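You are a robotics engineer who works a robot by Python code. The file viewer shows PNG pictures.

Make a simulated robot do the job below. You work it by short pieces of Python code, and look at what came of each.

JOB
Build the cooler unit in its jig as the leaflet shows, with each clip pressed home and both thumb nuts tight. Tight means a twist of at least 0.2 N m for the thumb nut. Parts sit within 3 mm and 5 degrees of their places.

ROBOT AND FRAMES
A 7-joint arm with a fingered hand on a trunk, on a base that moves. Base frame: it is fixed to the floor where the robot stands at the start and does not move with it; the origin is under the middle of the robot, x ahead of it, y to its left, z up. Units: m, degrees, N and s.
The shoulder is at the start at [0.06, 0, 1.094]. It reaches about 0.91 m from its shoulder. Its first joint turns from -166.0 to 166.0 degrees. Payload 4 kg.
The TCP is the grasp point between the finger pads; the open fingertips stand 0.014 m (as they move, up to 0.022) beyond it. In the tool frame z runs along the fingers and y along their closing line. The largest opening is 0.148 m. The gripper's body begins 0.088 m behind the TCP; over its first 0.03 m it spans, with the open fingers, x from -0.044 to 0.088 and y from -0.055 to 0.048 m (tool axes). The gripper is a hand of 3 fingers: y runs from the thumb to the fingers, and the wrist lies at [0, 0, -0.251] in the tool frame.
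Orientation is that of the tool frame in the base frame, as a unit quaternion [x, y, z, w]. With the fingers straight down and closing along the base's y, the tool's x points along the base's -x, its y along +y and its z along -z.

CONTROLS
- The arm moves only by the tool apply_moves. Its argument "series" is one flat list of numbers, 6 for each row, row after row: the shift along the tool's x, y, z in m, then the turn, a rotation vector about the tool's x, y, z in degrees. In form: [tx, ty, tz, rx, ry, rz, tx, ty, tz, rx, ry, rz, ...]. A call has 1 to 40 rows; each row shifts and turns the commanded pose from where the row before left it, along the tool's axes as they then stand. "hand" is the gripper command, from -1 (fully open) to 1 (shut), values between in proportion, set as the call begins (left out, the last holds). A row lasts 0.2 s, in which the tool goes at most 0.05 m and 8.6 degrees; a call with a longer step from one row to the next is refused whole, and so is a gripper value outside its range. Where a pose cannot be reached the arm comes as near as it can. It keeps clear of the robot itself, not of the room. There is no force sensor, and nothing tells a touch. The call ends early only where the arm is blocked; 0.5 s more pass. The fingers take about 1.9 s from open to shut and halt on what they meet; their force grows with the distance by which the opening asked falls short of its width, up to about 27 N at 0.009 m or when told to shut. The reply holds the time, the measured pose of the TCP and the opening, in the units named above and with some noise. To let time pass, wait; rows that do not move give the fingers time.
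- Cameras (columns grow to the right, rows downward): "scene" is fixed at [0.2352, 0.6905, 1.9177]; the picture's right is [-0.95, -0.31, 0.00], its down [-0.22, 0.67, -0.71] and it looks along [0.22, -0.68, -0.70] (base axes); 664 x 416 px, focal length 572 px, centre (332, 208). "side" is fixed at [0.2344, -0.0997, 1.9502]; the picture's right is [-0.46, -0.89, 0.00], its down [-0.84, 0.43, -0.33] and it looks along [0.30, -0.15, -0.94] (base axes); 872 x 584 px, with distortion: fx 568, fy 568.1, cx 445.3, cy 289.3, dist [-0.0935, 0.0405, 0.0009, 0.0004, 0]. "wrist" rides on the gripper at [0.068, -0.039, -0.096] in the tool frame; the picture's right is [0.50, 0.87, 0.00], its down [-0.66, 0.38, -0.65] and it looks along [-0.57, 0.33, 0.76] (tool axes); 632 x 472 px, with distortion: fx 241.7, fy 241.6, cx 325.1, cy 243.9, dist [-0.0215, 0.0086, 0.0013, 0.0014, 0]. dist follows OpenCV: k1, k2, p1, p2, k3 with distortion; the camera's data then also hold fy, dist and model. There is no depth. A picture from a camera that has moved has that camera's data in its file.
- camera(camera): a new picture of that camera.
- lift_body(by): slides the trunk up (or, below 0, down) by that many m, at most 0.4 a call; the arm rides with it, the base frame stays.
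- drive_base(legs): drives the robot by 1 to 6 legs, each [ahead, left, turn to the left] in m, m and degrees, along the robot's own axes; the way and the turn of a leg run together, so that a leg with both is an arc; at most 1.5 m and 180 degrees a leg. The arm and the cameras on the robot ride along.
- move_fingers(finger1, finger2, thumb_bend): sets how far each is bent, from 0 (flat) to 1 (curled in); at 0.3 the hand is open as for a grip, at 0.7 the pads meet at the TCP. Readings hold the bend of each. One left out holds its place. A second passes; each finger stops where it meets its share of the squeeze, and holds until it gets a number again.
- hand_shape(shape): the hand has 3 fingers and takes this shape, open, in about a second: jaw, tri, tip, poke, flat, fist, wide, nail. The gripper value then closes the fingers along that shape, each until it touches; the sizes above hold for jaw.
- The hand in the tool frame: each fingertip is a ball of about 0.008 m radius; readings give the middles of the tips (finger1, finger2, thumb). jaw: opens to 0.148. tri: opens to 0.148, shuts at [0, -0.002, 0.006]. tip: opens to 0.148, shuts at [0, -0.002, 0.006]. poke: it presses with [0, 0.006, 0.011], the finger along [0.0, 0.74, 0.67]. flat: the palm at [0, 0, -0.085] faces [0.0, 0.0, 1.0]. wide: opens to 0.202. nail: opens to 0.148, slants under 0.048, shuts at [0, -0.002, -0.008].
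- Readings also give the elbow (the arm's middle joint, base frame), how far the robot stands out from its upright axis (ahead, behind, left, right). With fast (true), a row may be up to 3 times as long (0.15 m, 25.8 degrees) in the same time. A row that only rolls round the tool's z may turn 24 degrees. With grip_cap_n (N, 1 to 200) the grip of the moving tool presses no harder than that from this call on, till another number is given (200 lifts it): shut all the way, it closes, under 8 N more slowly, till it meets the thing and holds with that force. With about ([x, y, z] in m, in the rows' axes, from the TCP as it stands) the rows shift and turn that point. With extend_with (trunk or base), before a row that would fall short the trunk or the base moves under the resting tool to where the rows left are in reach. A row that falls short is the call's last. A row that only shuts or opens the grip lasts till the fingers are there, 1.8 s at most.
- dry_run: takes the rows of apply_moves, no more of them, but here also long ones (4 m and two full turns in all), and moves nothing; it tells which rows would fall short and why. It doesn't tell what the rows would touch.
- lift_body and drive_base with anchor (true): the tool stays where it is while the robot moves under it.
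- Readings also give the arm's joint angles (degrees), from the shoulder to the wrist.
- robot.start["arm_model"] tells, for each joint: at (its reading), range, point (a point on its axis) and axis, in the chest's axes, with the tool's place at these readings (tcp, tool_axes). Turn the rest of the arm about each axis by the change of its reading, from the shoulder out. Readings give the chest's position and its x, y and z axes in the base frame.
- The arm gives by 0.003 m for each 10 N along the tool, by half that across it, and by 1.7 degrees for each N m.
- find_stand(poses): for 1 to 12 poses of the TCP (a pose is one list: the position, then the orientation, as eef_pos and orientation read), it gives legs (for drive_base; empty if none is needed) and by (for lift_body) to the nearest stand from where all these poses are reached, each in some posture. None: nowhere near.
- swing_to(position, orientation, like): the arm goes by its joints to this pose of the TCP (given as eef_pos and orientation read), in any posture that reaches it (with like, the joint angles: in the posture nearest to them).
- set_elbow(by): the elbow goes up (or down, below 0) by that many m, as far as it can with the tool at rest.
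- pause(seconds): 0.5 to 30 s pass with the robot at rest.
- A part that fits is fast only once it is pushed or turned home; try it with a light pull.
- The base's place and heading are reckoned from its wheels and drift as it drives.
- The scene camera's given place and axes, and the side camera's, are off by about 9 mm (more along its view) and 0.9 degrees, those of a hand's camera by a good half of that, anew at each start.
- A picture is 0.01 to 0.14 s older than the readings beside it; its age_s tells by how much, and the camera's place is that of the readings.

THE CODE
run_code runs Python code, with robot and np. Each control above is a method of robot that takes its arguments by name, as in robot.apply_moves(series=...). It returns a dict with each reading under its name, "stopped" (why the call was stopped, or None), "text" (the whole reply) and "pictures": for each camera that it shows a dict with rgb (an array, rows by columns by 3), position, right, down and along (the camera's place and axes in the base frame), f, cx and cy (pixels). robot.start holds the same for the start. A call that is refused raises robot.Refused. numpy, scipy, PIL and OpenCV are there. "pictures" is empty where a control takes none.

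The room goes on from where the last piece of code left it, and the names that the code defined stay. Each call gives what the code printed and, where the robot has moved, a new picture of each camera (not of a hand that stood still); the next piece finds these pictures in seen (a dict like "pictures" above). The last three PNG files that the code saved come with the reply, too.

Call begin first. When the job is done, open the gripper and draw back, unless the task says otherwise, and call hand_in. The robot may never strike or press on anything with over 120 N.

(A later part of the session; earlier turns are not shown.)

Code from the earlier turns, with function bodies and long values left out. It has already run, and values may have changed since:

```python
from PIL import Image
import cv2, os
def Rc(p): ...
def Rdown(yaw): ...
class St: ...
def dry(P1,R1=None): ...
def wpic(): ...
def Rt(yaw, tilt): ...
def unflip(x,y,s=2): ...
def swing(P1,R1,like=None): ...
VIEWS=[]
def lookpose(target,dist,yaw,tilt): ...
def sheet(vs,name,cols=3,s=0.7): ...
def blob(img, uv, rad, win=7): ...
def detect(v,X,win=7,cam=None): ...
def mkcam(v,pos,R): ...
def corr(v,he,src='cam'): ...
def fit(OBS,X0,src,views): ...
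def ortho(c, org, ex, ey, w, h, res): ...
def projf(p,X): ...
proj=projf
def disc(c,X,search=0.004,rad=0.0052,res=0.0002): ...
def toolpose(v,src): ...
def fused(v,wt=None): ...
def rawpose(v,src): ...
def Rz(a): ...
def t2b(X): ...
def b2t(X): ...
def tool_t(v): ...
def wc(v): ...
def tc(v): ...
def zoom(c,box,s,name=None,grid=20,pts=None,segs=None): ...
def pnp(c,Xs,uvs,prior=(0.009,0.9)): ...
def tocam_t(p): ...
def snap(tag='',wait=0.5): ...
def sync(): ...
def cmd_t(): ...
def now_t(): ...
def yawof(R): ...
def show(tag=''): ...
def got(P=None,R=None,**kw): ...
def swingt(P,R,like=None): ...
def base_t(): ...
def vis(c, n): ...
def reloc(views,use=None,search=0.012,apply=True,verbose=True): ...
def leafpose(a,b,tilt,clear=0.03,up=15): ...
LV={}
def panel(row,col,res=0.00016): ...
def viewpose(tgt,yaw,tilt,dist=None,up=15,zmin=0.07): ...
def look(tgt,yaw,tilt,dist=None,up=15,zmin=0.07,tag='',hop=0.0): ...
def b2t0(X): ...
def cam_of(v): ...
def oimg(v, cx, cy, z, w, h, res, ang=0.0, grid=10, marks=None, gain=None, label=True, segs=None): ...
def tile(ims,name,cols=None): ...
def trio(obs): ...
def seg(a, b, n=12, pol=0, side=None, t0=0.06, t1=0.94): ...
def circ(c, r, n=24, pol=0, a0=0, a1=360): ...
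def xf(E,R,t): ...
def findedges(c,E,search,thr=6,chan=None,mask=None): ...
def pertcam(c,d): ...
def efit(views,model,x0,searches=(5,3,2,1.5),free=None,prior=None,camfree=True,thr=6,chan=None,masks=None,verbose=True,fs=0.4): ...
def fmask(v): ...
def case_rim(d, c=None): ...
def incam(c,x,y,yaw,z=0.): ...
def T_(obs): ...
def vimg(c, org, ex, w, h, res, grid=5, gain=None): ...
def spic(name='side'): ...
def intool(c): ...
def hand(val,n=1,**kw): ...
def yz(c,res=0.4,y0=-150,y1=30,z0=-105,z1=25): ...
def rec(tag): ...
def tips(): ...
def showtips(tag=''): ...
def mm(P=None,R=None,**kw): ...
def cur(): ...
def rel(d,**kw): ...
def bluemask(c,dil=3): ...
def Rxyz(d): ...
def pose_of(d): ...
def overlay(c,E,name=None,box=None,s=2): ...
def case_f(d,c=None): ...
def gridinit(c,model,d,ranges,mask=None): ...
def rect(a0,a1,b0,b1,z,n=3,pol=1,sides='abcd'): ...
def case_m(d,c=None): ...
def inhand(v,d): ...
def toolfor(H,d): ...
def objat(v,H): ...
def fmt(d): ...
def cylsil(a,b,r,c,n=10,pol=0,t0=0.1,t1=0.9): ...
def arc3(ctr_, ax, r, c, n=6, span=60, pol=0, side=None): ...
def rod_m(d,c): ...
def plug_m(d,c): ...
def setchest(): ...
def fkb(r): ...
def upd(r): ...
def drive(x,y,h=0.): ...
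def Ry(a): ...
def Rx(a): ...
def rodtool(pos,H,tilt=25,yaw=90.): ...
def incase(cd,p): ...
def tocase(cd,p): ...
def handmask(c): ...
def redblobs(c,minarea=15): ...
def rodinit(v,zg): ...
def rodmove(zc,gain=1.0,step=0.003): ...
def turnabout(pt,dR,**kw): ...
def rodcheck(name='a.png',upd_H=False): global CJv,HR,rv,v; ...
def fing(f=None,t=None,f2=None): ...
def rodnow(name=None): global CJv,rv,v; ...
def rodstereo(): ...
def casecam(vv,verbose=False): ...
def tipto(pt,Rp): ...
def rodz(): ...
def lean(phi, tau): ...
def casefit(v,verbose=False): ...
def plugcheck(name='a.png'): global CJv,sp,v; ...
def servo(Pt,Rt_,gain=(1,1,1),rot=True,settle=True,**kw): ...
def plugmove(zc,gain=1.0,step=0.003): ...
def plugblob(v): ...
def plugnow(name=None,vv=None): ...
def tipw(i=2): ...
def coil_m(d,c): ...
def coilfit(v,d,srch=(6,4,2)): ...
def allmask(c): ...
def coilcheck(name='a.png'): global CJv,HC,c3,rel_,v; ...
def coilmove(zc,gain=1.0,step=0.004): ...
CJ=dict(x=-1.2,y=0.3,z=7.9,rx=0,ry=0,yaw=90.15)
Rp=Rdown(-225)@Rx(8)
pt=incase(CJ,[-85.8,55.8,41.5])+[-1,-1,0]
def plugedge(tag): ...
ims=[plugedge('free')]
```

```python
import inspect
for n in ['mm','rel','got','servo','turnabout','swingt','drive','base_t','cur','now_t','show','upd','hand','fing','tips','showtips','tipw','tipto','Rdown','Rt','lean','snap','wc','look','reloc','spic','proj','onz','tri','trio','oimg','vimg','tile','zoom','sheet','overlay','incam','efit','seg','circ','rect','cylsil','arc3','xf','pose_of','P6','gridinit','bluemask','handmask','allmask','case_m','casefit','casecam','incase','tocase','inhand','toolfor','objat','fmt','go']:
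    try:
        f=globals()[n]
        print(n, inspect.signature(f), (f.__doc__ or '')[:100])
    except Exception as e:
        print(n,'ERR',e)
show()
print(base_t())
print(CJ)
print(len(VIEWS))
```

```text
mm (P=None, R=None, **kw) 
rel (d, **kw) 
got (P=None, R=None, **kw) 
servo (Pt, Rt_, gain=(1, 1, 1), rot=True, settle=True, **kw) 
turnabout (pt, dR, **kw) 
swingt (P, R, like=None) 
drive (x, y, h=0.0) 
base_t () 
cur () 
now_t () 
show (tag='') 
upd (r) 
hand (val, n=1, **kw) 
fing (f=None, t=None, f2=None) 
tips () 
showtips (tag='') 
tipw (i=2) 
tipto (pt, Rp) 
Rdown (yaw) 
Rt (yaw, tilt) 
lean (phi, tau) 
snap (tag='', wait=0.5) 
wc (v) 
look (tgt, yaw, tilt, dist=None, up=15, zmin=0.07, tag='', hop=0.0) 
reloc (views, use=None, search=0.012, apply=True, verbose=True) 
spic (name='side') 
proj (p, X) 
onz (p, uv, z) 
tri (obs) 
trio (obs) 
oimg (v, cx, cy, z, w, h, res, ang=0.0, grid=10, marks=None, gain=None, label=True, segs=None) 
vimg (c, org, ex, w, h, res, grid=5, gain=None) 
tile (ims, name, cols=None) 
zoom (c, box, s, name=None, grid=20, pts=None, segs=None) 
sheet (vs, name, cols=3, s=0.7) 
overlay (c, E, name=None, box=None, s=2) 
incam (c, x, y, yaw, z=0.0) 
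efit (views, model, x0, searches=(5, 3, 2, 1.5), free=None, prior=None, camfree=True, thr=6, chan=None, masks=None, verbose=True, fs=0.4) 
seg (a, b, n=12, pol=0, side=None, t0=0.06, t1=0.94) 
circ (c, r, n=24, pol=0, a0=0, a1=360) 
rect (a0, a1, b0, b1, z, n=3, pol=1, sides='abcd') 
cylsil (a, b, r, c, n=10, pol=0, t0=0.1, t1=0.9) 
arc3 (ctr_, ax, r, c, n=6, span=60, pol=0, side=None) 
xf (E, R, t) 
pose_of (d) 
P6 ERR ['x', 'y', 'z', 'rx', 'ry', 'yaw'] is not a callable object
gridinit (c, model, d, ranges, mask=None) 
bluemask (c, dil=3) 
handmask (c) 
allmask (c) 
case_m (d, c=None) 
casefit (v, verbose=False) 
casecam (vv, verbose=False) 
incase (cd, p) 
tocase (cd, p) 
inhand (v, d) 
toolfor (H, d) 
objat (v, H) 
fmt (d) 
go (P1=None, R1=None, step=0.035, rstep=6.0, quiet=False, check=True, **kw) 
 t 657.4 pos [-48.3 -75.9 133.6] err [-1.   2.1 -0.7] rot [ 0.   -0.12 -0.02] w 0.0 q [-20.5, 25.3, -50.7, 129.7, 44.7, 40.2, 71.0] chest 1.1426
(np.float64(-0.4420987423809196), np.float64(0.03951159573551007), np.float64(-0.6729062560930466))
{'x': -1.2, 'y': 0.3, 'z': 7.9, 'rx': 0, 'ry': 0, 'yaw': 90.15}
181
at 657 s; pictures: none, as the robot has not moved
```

```python
import PIL.Image as I
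r=robot.camera(camera='side'); a=r['pictures']['side']['rgb']
r=robot.camera(camera='scene'); b=r['pictures']['scene']['rgb']
I.fromarray(a).resize((a.shape[1]*3//2,a.shape[0]*3//2),I.LANCZOS).save('a.png')
I.fromarray(b).resize((b.shape[1]*2,b.shape[0]*2),I.LANCZOS).save('b.png')
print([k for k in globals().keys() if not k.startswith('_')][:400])
```

```text
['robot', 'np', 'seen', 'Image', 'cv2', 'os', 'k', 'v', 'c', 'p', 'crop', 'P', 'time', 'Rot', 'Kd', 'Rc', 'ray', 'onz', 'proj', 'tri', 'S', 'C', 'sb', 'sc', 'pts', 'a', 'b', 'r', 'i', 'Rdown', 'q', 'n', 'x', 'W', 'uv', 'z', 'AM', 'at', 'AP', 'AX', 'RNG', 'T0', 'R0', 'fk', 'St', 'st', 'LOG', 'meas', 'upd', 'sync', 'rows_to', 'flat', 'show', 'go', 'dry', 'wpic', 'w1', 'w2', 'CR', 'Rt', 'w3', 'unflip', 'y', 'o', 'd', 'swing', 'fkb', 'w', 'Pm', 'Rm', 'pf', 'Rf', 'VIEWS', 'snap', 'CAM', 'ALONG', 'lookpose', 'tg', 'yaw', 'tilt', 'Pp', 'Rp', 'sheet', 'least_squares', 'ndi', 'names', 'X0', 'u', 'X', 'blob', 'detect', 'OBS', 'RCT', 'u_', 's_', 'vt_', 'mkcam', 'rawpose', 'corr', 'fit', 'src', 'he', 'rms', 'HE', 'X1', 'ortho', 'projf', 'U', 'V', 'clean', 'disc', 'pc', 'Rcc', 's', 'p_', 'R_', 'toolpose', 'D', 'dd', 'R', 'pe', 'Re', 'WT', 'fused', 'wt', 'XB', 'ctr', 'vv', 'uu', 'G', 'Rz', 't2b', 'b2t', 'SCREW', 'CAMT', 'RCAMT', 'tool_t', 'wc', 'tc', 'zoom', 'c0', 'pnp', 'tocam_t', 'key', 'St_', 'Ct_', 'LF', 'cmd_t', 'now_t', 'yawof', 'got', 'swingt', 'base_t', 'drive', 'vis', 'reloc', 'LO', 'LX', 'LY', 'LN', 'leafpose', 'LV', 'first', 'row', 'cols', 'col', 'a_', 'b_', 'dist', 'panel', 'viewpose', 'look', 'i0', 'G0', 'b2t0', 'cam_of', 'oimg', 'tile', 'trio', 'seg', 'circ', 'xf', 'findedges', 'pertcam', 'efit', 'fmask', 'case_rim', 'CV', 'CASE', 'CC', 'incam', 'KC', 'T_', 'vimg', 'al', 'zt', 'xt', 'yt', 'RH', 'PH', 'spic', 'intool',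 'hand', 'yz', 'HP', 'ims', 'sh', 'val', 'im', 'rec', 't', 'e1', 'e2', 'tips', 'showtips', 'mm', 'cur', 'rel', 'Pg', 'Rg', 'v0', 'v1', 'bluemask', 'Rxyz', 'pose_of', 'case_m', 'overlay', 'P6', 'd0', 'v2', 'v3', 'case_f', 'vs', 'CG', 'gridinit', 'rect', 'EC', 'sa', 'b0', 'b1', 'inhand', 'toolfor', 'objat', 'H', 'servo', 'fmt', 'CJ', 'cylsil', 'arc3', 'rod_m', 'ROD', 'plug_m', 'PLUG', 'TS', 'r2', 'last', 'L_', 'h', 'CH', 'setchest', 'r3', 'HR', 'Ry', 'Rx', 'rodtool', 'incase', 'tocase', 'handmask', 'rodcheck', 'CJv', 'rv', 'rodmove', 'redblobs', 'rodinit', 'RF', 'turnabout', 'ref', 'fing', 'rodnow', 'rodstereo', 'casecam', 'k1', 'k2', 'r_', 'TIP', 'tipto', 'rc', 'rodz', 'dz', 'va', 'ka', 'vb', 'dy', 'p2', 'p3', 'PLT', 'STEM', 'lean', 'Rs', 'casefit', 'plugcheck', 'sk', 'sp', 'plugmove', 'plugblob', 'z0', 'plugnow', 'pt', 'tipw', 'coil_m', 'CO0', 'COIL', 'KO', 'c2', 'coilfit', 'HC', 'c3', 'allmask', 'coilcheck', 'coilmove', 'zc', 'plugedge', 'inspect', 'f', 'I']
at 657 s; pictures: a.png, b.png
```

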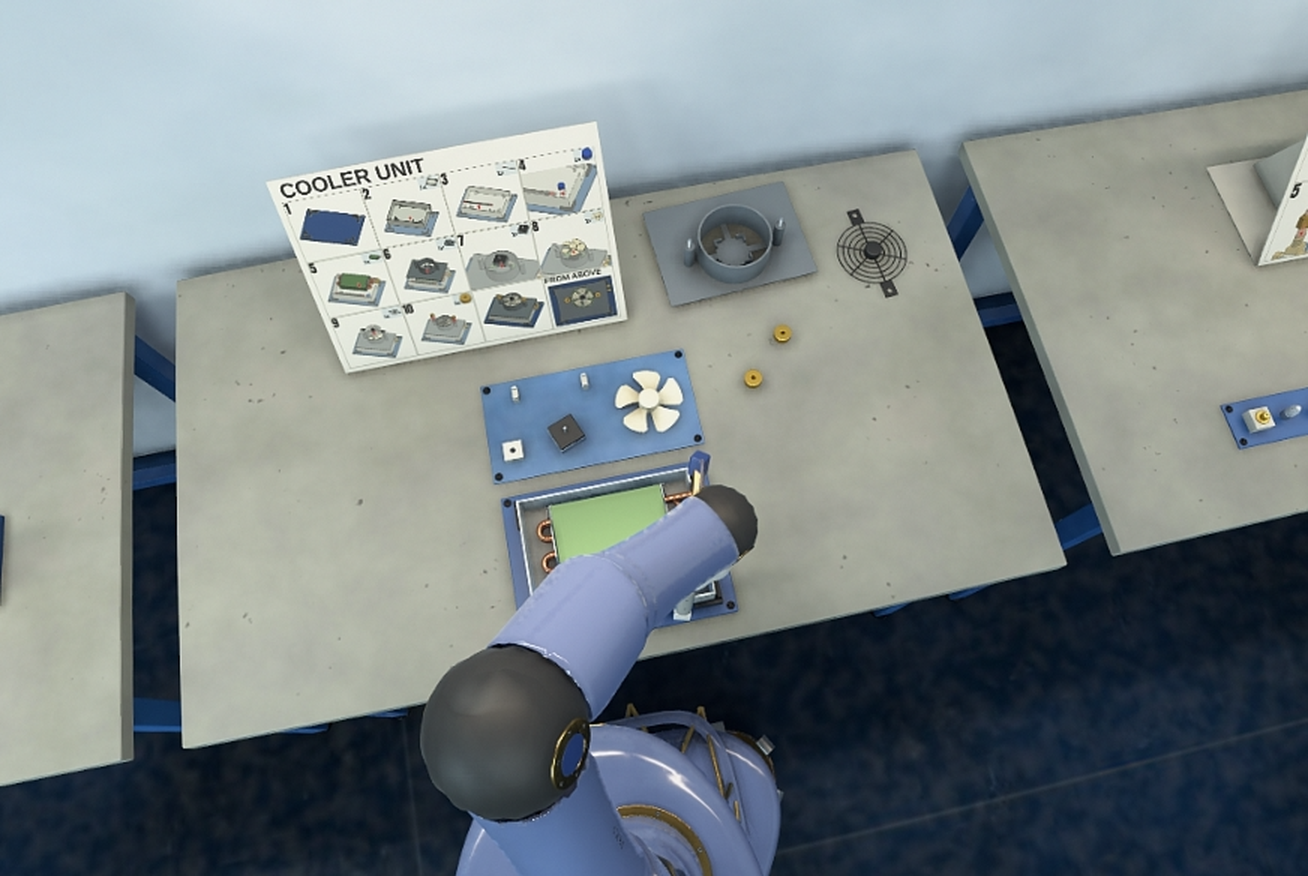

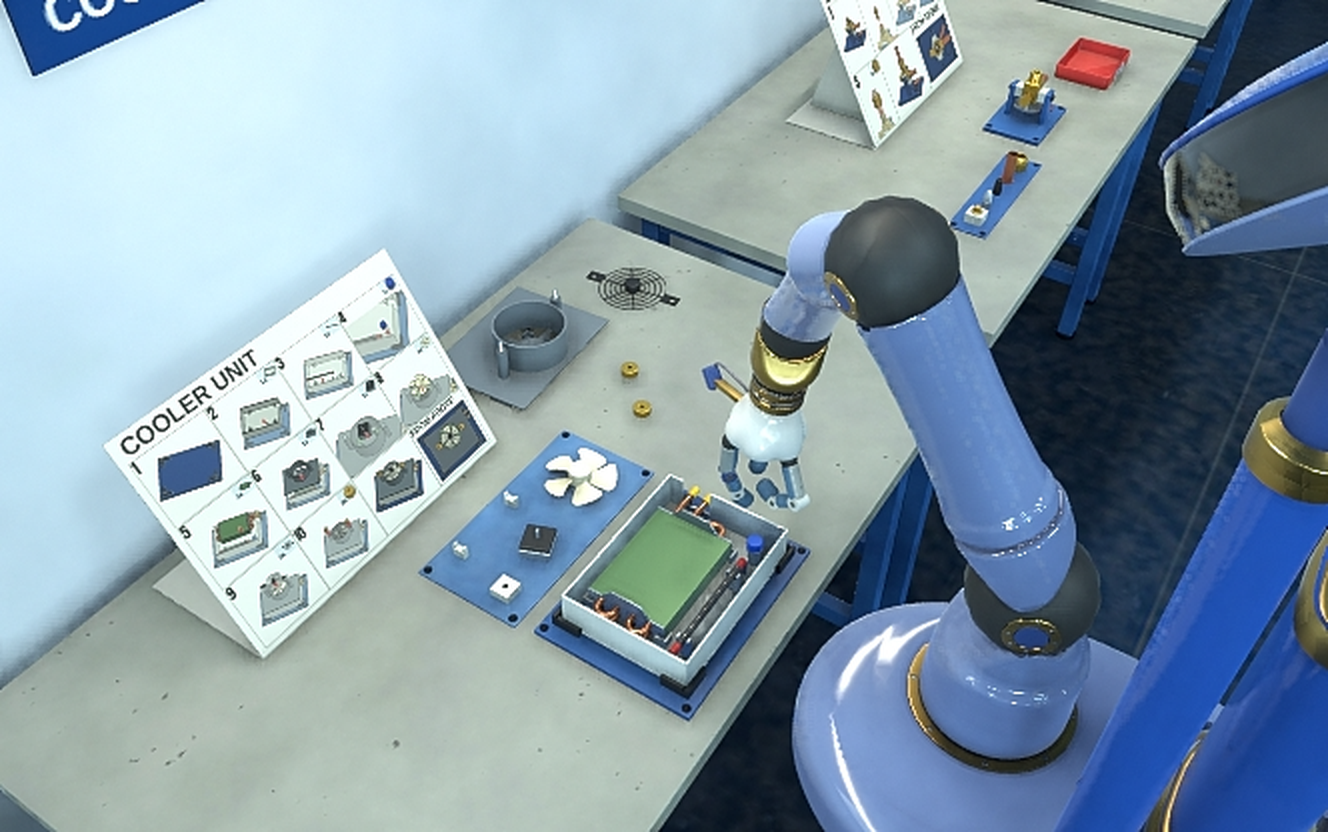

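```python
print(list(LV.keys()), [LV[k]['id'] for k in LV])
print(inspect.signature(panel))
ims=[]
for k in [(1,1),(1,2),(1,3),(2,0),(2,1),(2,2),(2,3)]:
    if k in LV:
        im=LV[k]['rgb'][::-1,::-1]
        ims.append(np.ascontiguousarray(im))
def grid_(ims,cols):
    rows=[]
    for i in range(0,len(ims),cols):
        rr=ims[i:i+cols]
        while len(rr)<cols: rr.append(np.zeros_like(ims[0]))
        rows.append(np.hstack(rr))
    return np.vstack(rows)
Image.fromarray(grid_(ims[:4],2)).save('a.png')
Image.fromarray(grid_(ims[4:],2)).save('b.png')
```

```text
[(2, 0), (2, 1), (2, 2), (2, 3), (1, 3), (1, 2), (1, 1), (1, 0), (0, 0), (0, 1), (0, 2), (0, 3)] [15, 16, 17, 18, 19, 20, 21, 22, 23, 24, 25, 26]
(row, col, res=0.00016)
at 657 s; pictures: a.png, b.png
```

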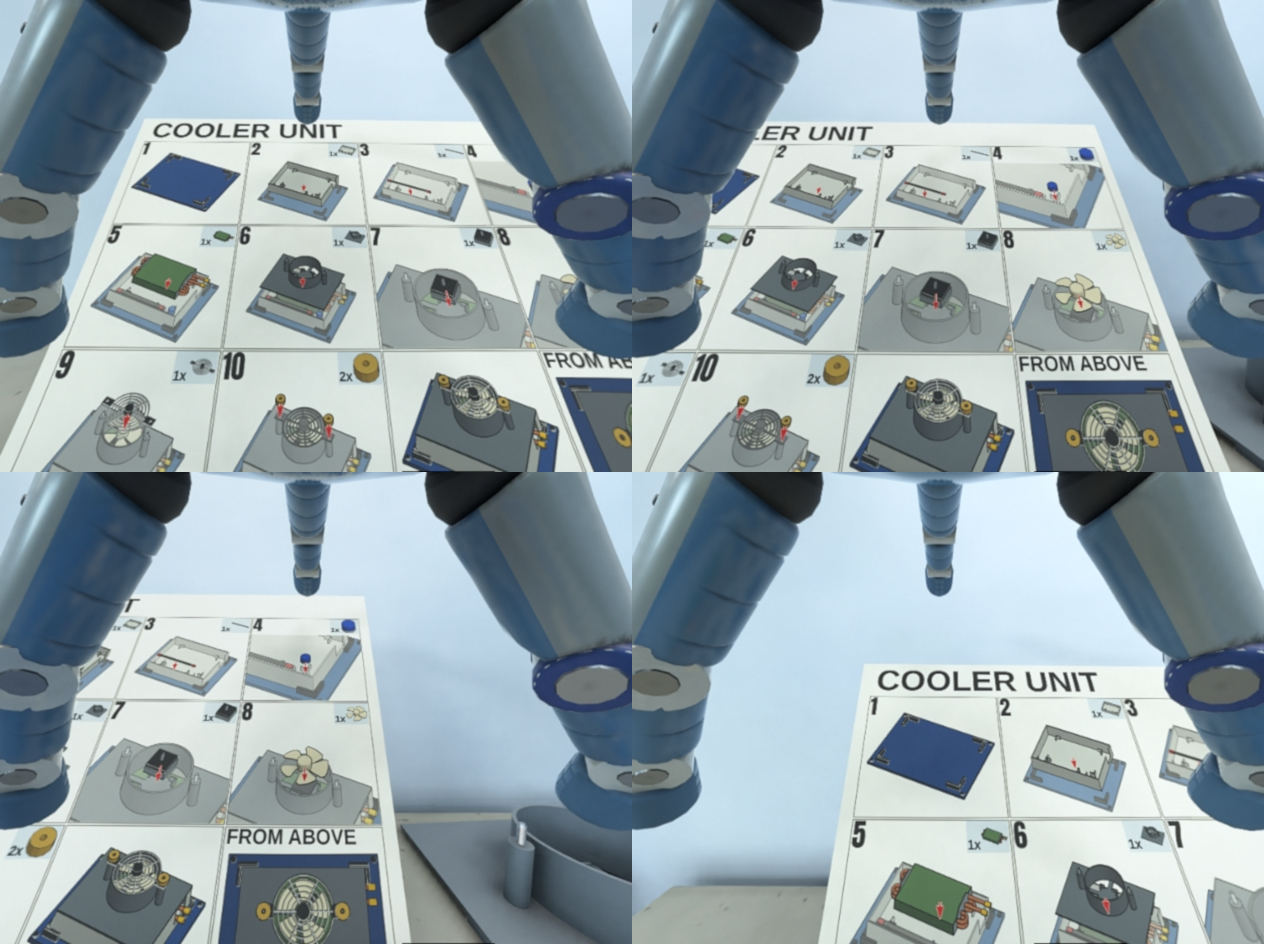

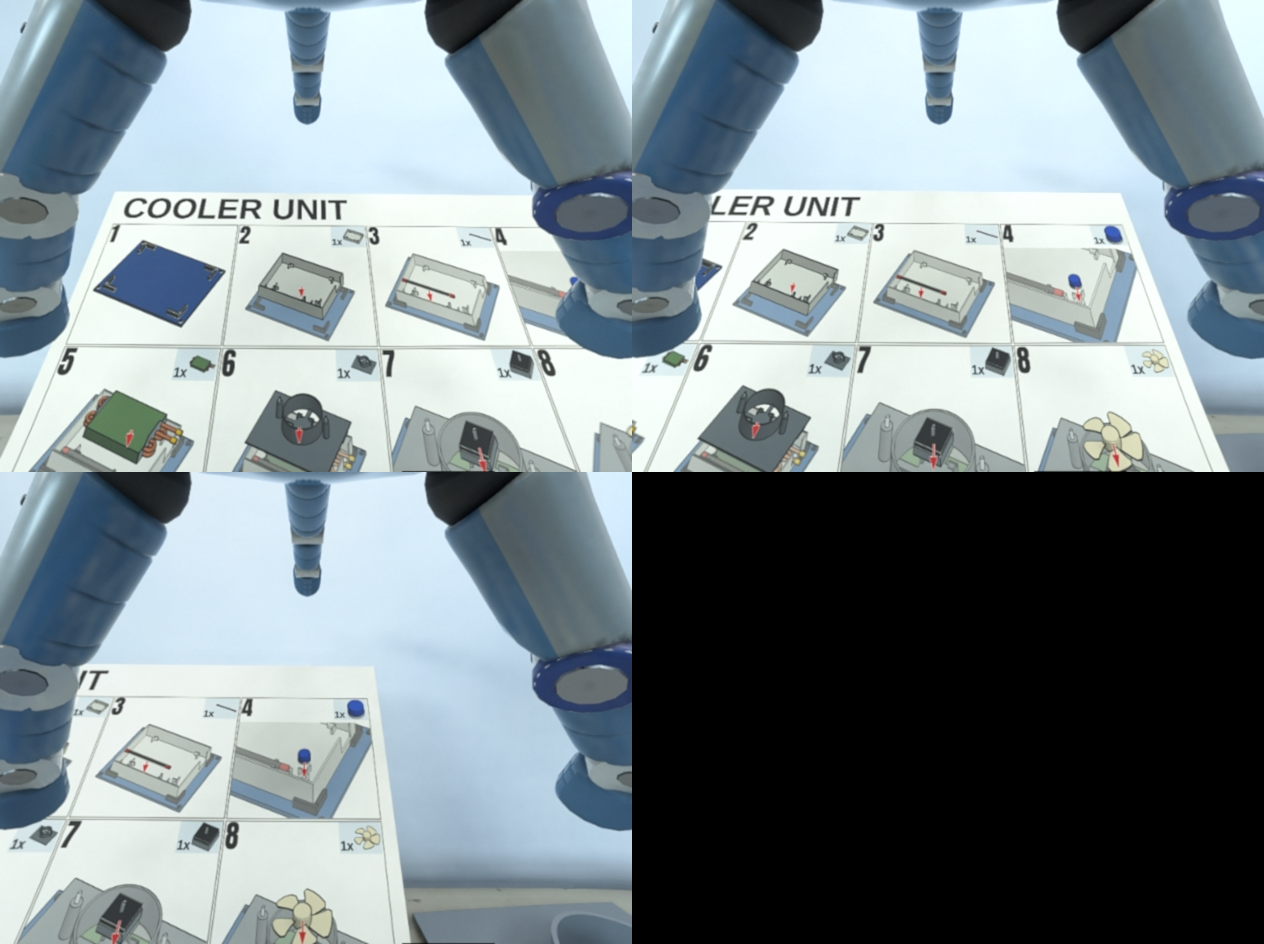

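```python
o=panel(1,1); print(type(o), getattr(o,'shape',None), getattr(o,'size',None))
def toarr(o): return np.asarray(o)
ims=[toarr(panel(*k)) for k in [(1,1),(1,2),(1,3),(0,0)]]
Image.fromarray(grid_(ims,2)).save('a.png')
ims=[toarr(panel(*k)) for k in [(0,1),(0,2),(0,3),(2,0)]]
Image.fromarray(grid_(ims,2)).save('b.png')
```

```text
<class 'numpy.ndarray'> (575, 675, 3) 1164375
at 657 s; pictures: a.png, b.png
```

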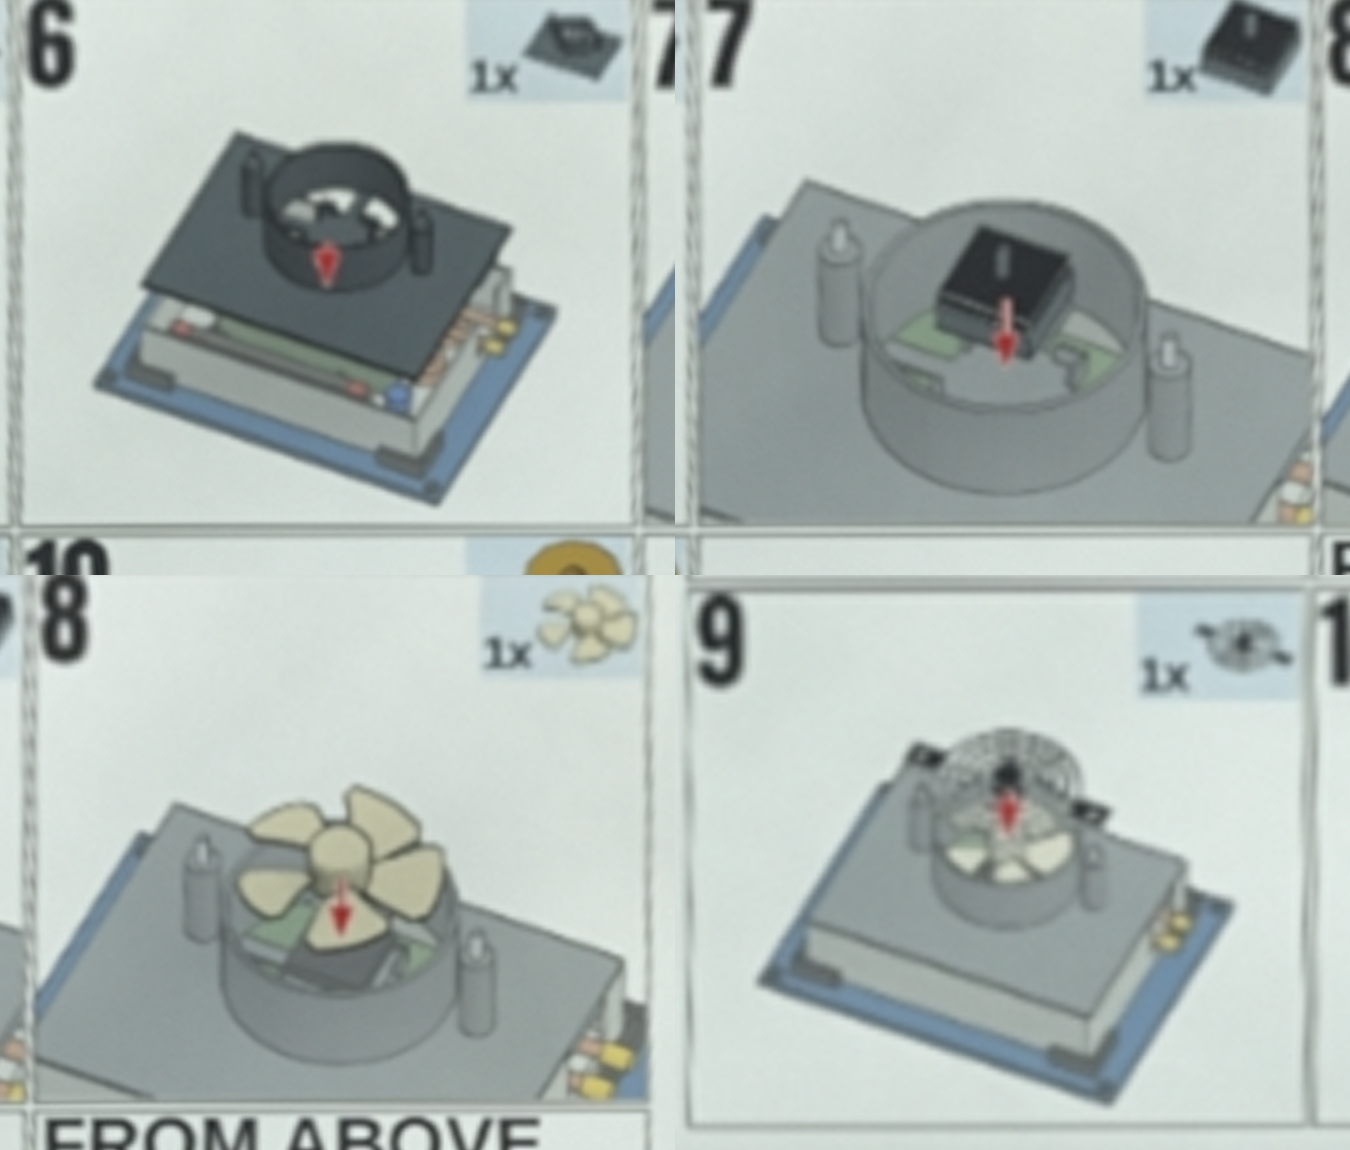

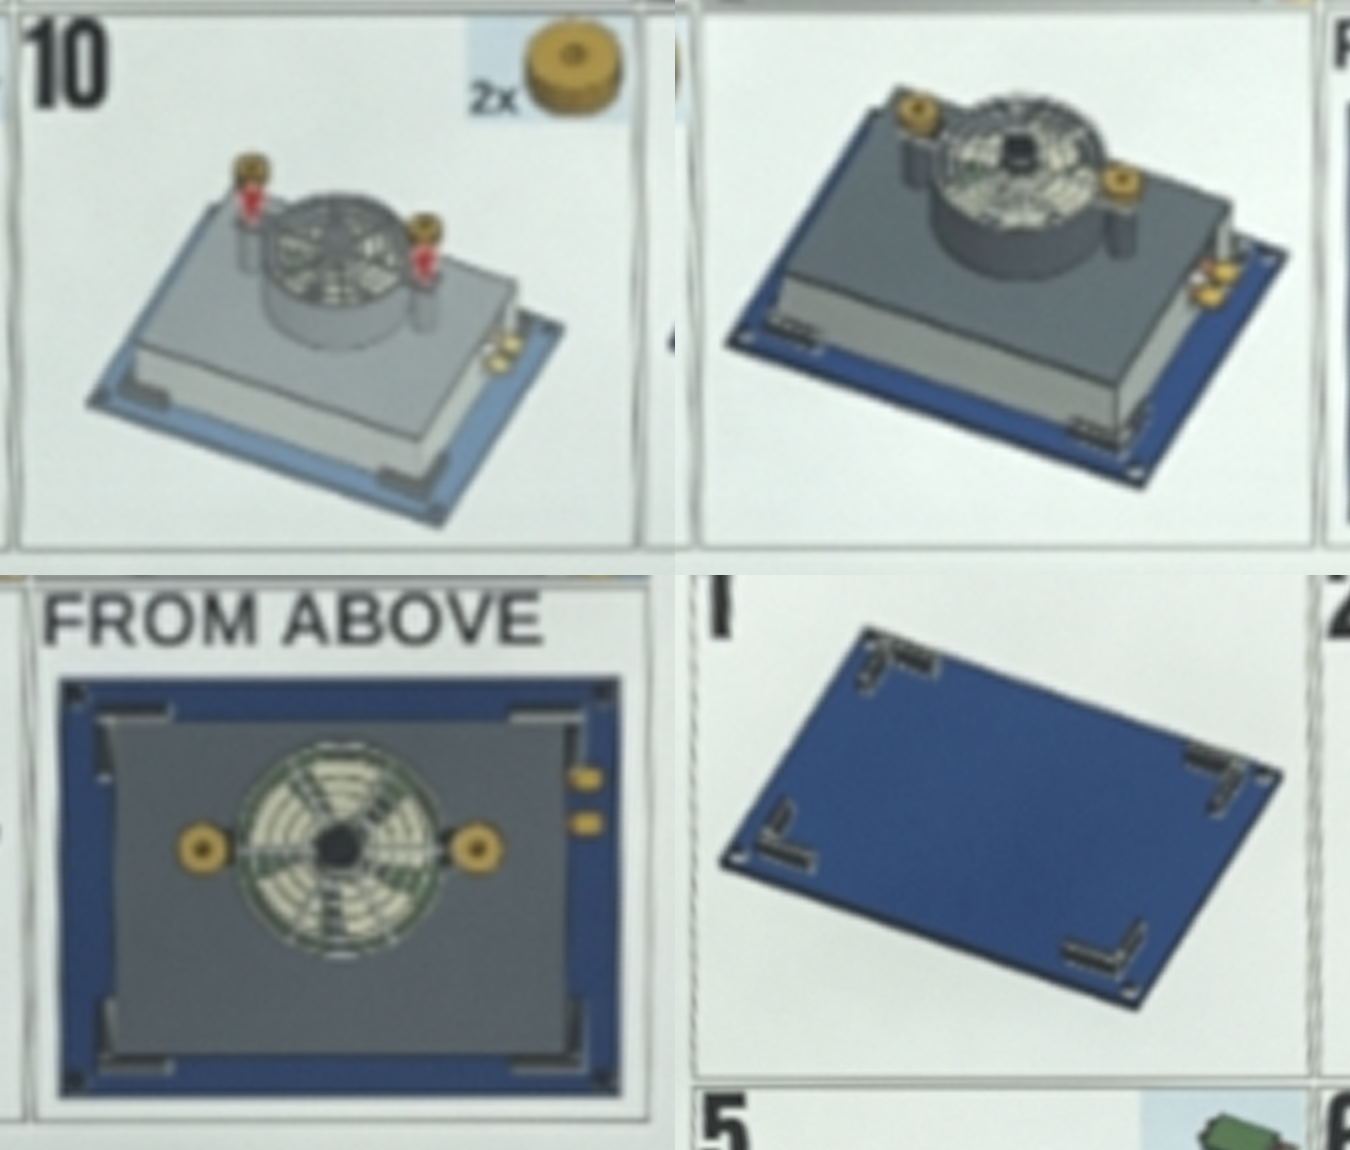

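```python
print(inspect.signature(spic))
sv=spic('side'); cv_=spic('scene')
print(sv.keys(), sv['position'])
bx,by,bh=base_t()
def drawpts(c,polys,s=2,box=None):
    im=cv2.resize(c['rgb'],None,fx=s,fy=s,interpolation=cv2.INTER_CUBIC).copy()
    for P_,col in polys:
        uv=np.array([proj(c,p) for p in P_]).reshape(-1,2)
        uv=(uv+0.5)*s-0.5
        cv2.polylines(im,[np.round(uv).astype(np.int32)],False,col,1,cv2.LINE_AA)
    if box is not None: im=im[box[1]*s:box[3]*s,box[0]*s:box[2]*s]
    return im
th=np.radians(np.arange(0,361,6))
def circ3(cx,cy,r,z): return np.c_[cx+r*np.cos(th),cy+r*np.sin(th),z+0*th]
polys=[(circ3(bx,by,0.3,-0.82+0.1),(255,0,0)),(circ3(bx,by,0.3,-0.82+0.3),(255,255,0)),(circ3(bx+0.09,by,0.145,0.08),(0,255,0)),(np.array([[-0.08,-0.54,0],[-0.08,-0.54,-0.82]]),(255,0,255))]
g=sv['rgb'].astype(float)/255; sv2=dict(sv); sv2['rgb']=(g**0.55*255).astype(np.uint8)
Image.fromarray(drawpts(sv2,polys,3,(280,330,760,584))).save('a.png')
g=cv_['rgb'].astype(float)/255; cv2_=dict(cv_); cv2_['rgb']=(g**0.6*255).astype(np.uint8)
Image.fromarray(drawpts(cv2_,polys,3,(300,130,664,416))).save('b.png')
s0=robot.start['pictures']
Image.fromarray(np.vstack([cv2.resize((((s0['side']['rgb']/255.)**0.6)*255).astype(np.uint8),(1046,700)),cv2.resize((((s0['scene']['rgb']/255.)**0.6)*255).astype(np.uint8),(1046,655))])).save('c.png')
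print(St.r['stands out'] if hasattr(St,'r') else None)
print(robot.start['stands out'])
```

```text
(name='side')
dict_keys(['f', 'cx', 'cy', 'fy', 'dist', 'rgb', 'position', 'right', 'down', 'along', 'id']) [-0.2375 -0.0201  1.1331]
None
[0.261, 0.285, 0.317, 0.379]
at 657 s; pictures: a.png, b.png, c.png
```

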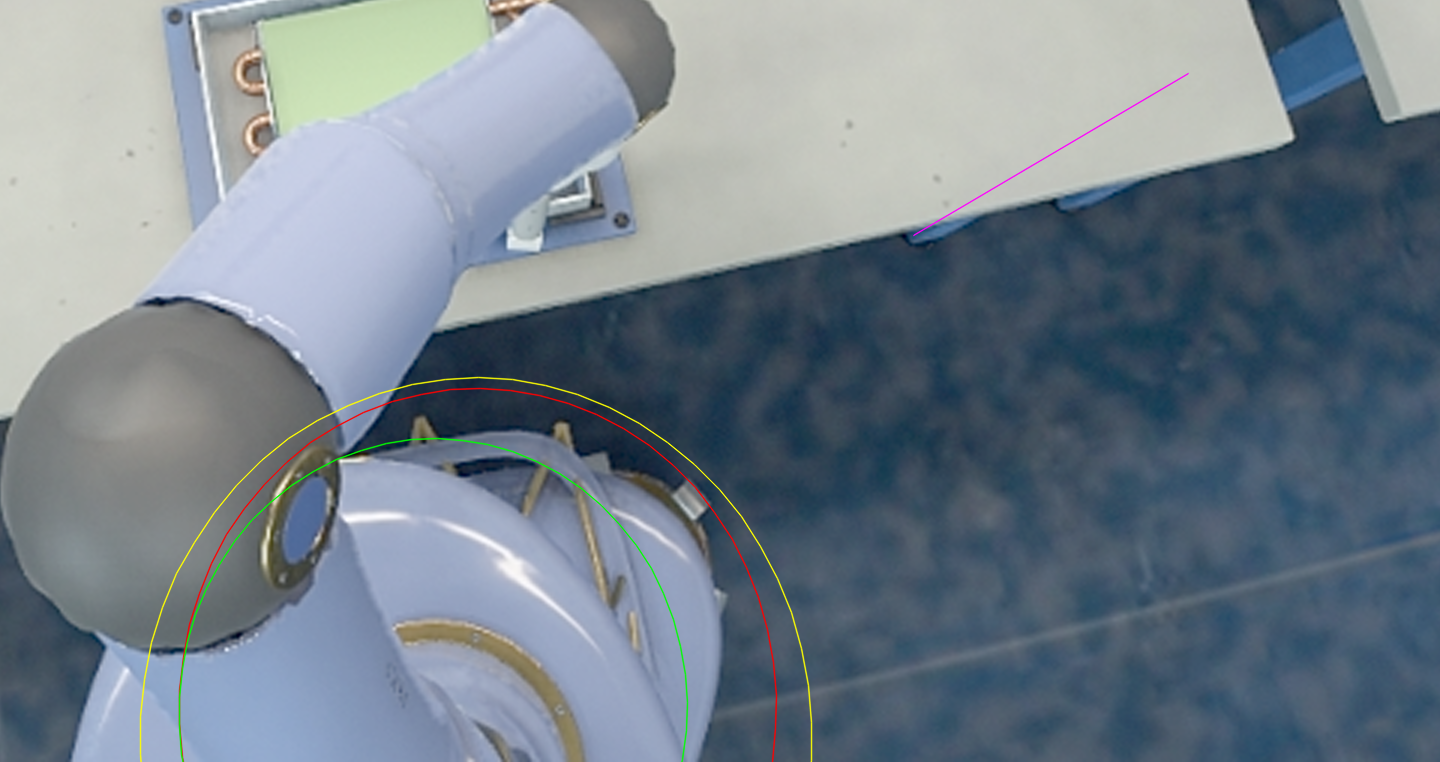

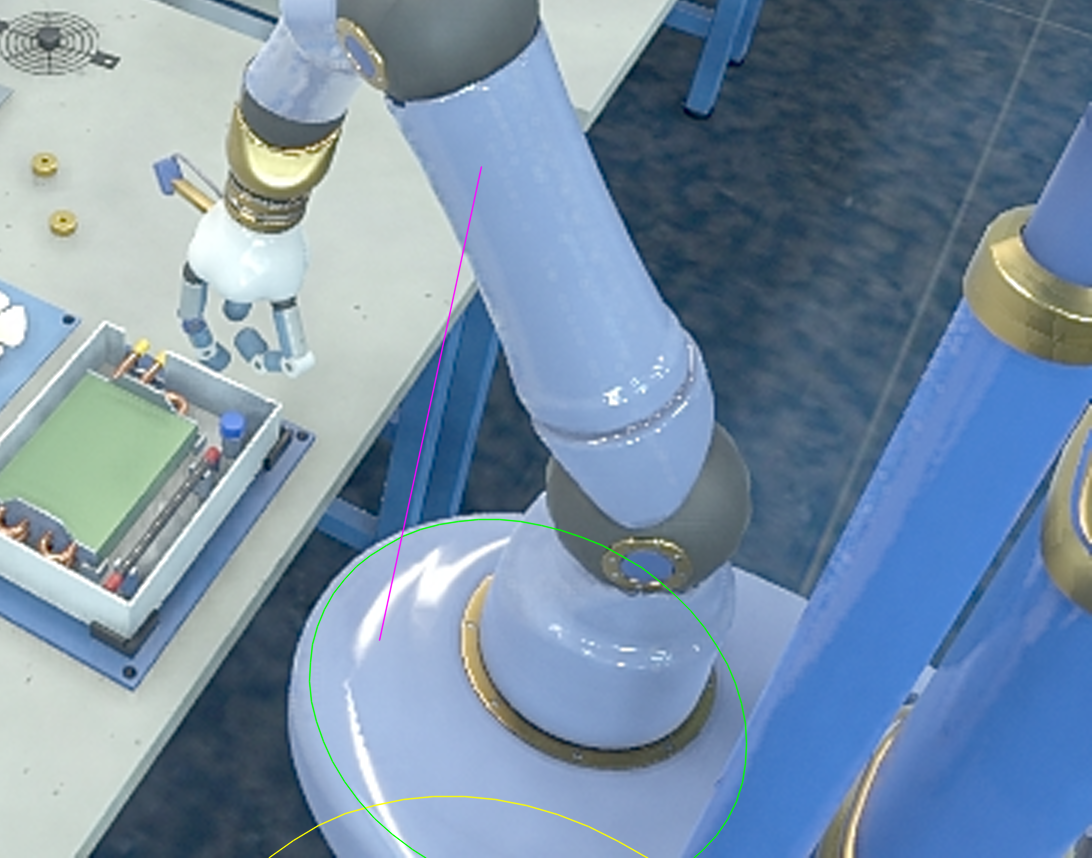

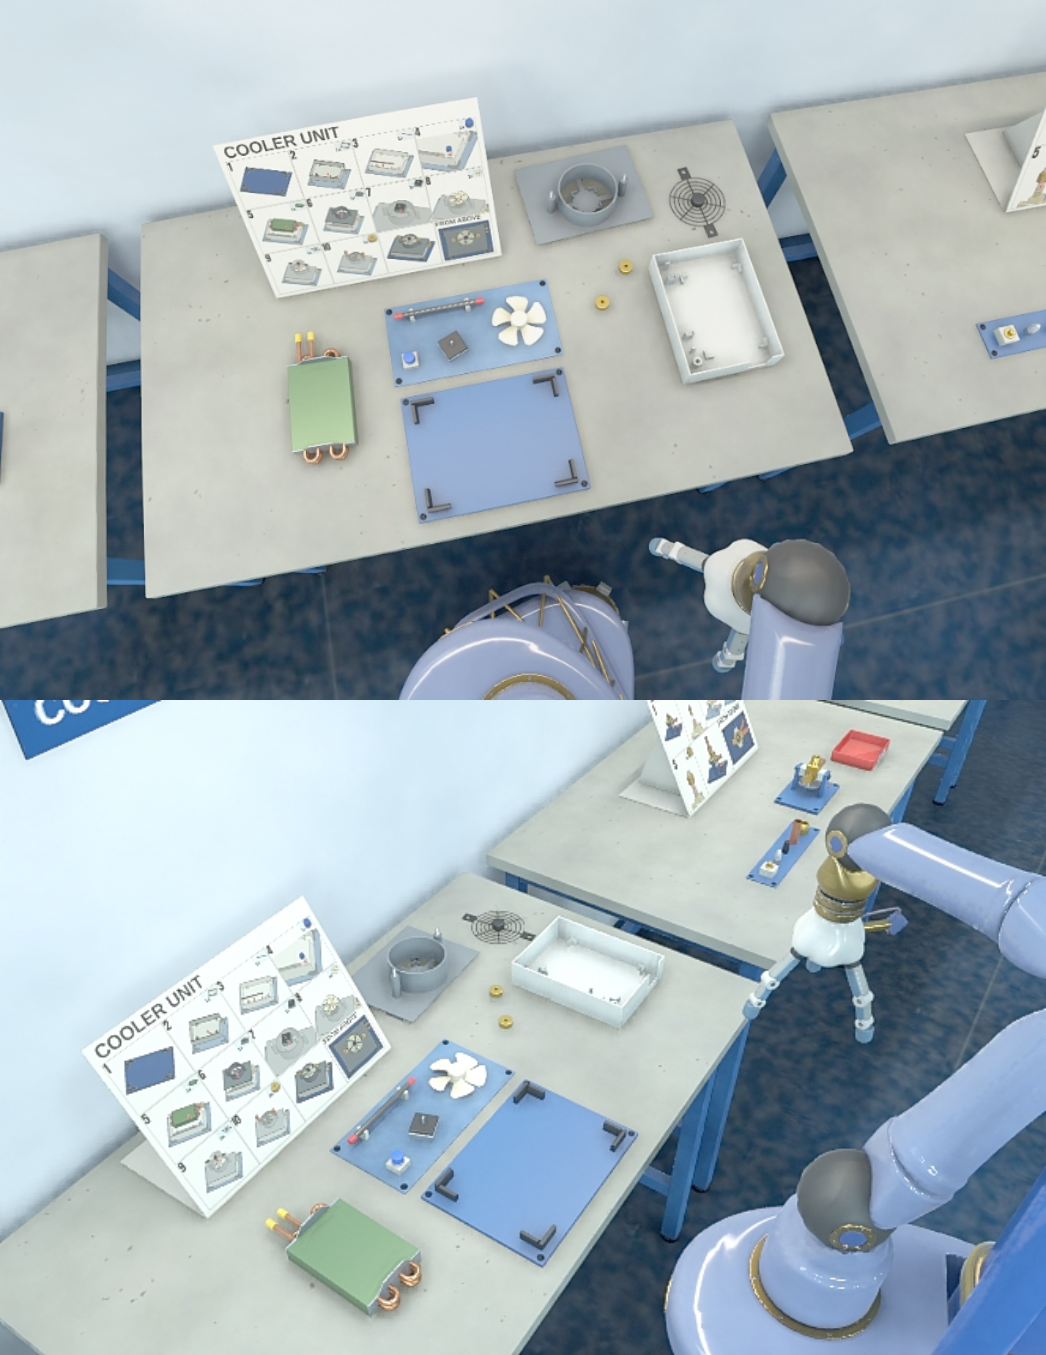

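```python
rel([0,0,90])
upd(robot.hand_shape(shape='jaw'))
mm([-40,-20,230],Rdown(-90))
show()
drive(-0.44,-0.268,0.0)
show(); print(base_t())
drive(-0.37,-0.268,0.0)
show(); print(base_t())
```

```text
t 658.5 pos [-48.2 -77.7 223.1] err [-0.8  0.3 -1.1] rot [-0.07 -0.22  0.05] w 0.0 q [-34.2, 12.5, -63.8, 124.4, 24.9, 50.4, 89.4] chest 1.1426
 t 664.5 pos [-38.  -18.3 229.2] err [ 2.   1.7 -0.8] rot [ 0.27 -0.2  -0.08] w 0.1475 q [-25.6, 7.8, -37.4, 122.3, 6.4, 51.5, -16.0] chest 1.1427
 t 664.5 pos [-38.  -18.3 229.2] err [ 2.   1.7 -0.8] rot [ 0.27 -0.2  -0.08] w 0.1475 q [-25.6, 7.8, -37.4, 122.3, 6.4, 51.5, -16.0] chest 1.1427
drive [[0.0057100629432939405, -0.30746574022574424, 0.0]] -> [-0.439  -0.2614 -0.8729] None
 t 667.9 pos [ -36.5 -324.8  229.2] err [0. 0. 0.] rot [0. 0. 0.] w 0.1475 q [-25.6, 7.8, -37.4, 122.3, 6.4, 51.5, -15.9] chest 1.1427
 t 667.9 pos [ -36.5 -324.8  229.2] err [0. 0. 0.] rot [0. 0. 0.] w 0.1475 q [-25.6, 7.8, -37.4, 122.3, 6.4, 51.5, -15.9] chest 1.1427
(np.float64(-0.4389911003563855), np.float64(-0.2614275385774725), np.float64(-0.8729062560930458))
drive [[0.06908322197721284, -0.005520653836513031, 0.0]] -> [-0.3711 -0.2699 -0.4729] None
 t 670.4 pos [  32.3 -332.7  229.3] err [0. 0. 0.] rot [0. 0. 0.] w 0.1475 q [-25.6, 7.8, -37.4, 122.3, 6.4, 51.5, -15.9] chest 1.1432
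 t 670.4 pos [  32.3 -332.7  229.3] err [0. 0. 0.] rot [0. 0. 0.] w 0.1475 q [-25.6, 7.8, -37.4, 122.3, 6.4, 51.5, -15.9] chest 1.1432
(np.float64(-0.37110907333886517), np.float64(-0.26991578975145614), np.float64(-0.47290625609304726))
at 670 s; pictures: scene, wrist, side
```

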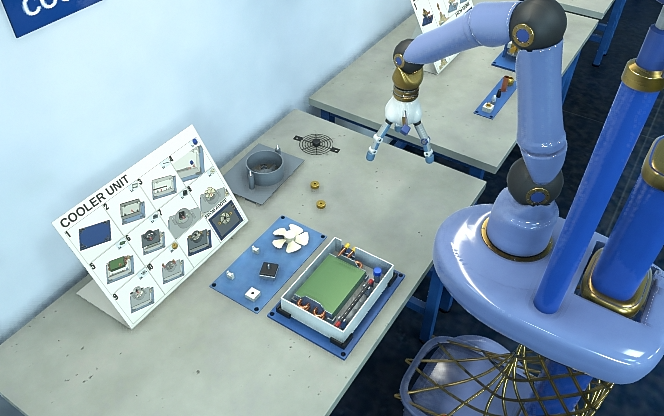

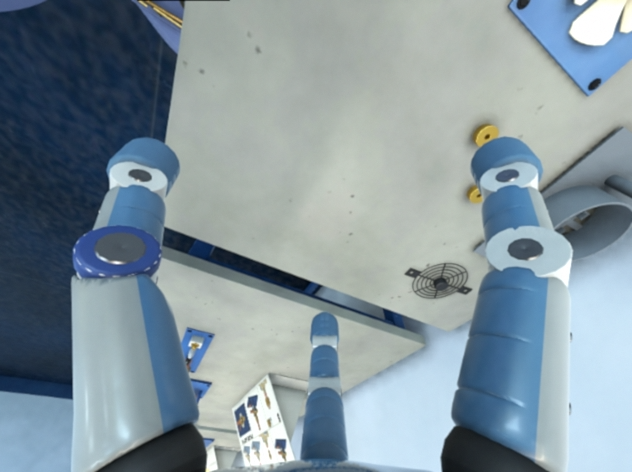

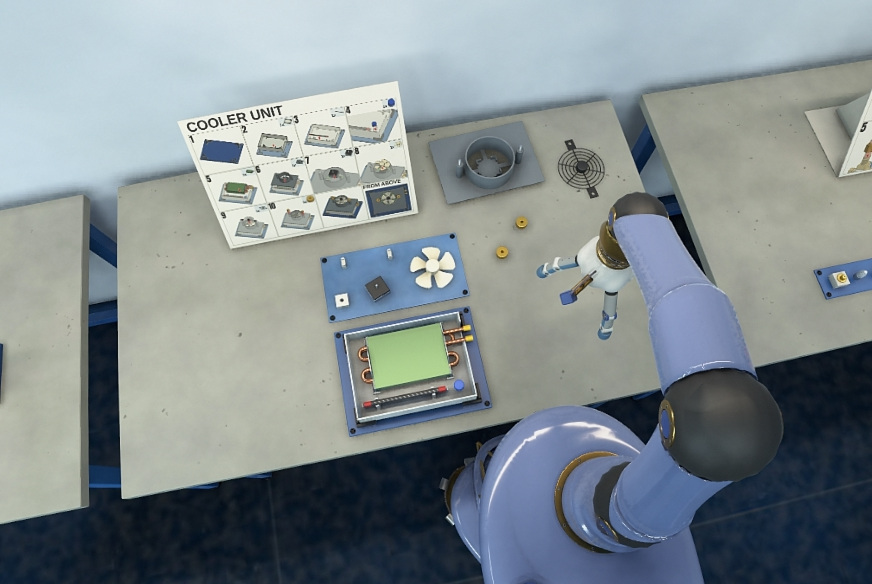

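```python
mm([90,-330,120],Rdown(-205))
R_=Rt(-205,25)
print(R_.round(2))
mm([70,-330,45],R_)
v=snap('shelf')
c=wc(v); print(c['position'],c['along'])
Image.fromarray(cv2.resize(v['rgb'][::-1,::-1],None,fx=2,fy=2,interpolation=cv2.INTER_CUBIC)).save('a.png')
```

```text
t 674.8 pos [  89.7 -329.8  119.3] err [-0.3  0.2 -0.7] rot [-0.    0.26 -0.02] w 0.1475 q [-31.7, 36.4, -48.5, 116.3, 38.8, 45.0, 73.9] chest 1.143
[[ 0.83 -0.38 -0.42]
 [-0.43 -0.9  -0.04]
 [-0.37  0.21 -0.91]]
 t 676.4 pos [  68.6 -330.7   44.8] err [-1.4 -0.7 -0.2] rot [-0.2  -0.05  0.2 ] w 0.1475 q [-25.7, 58.6, -43.4, 97.0, 32.6, 65.7, 83.0] chest 1.143
[ 0.1822 -0.3201  0.0947] [-0.9086 -0.0824 -0.4094]
at 677 s; pictures: scene, wrist, side, a.png
```

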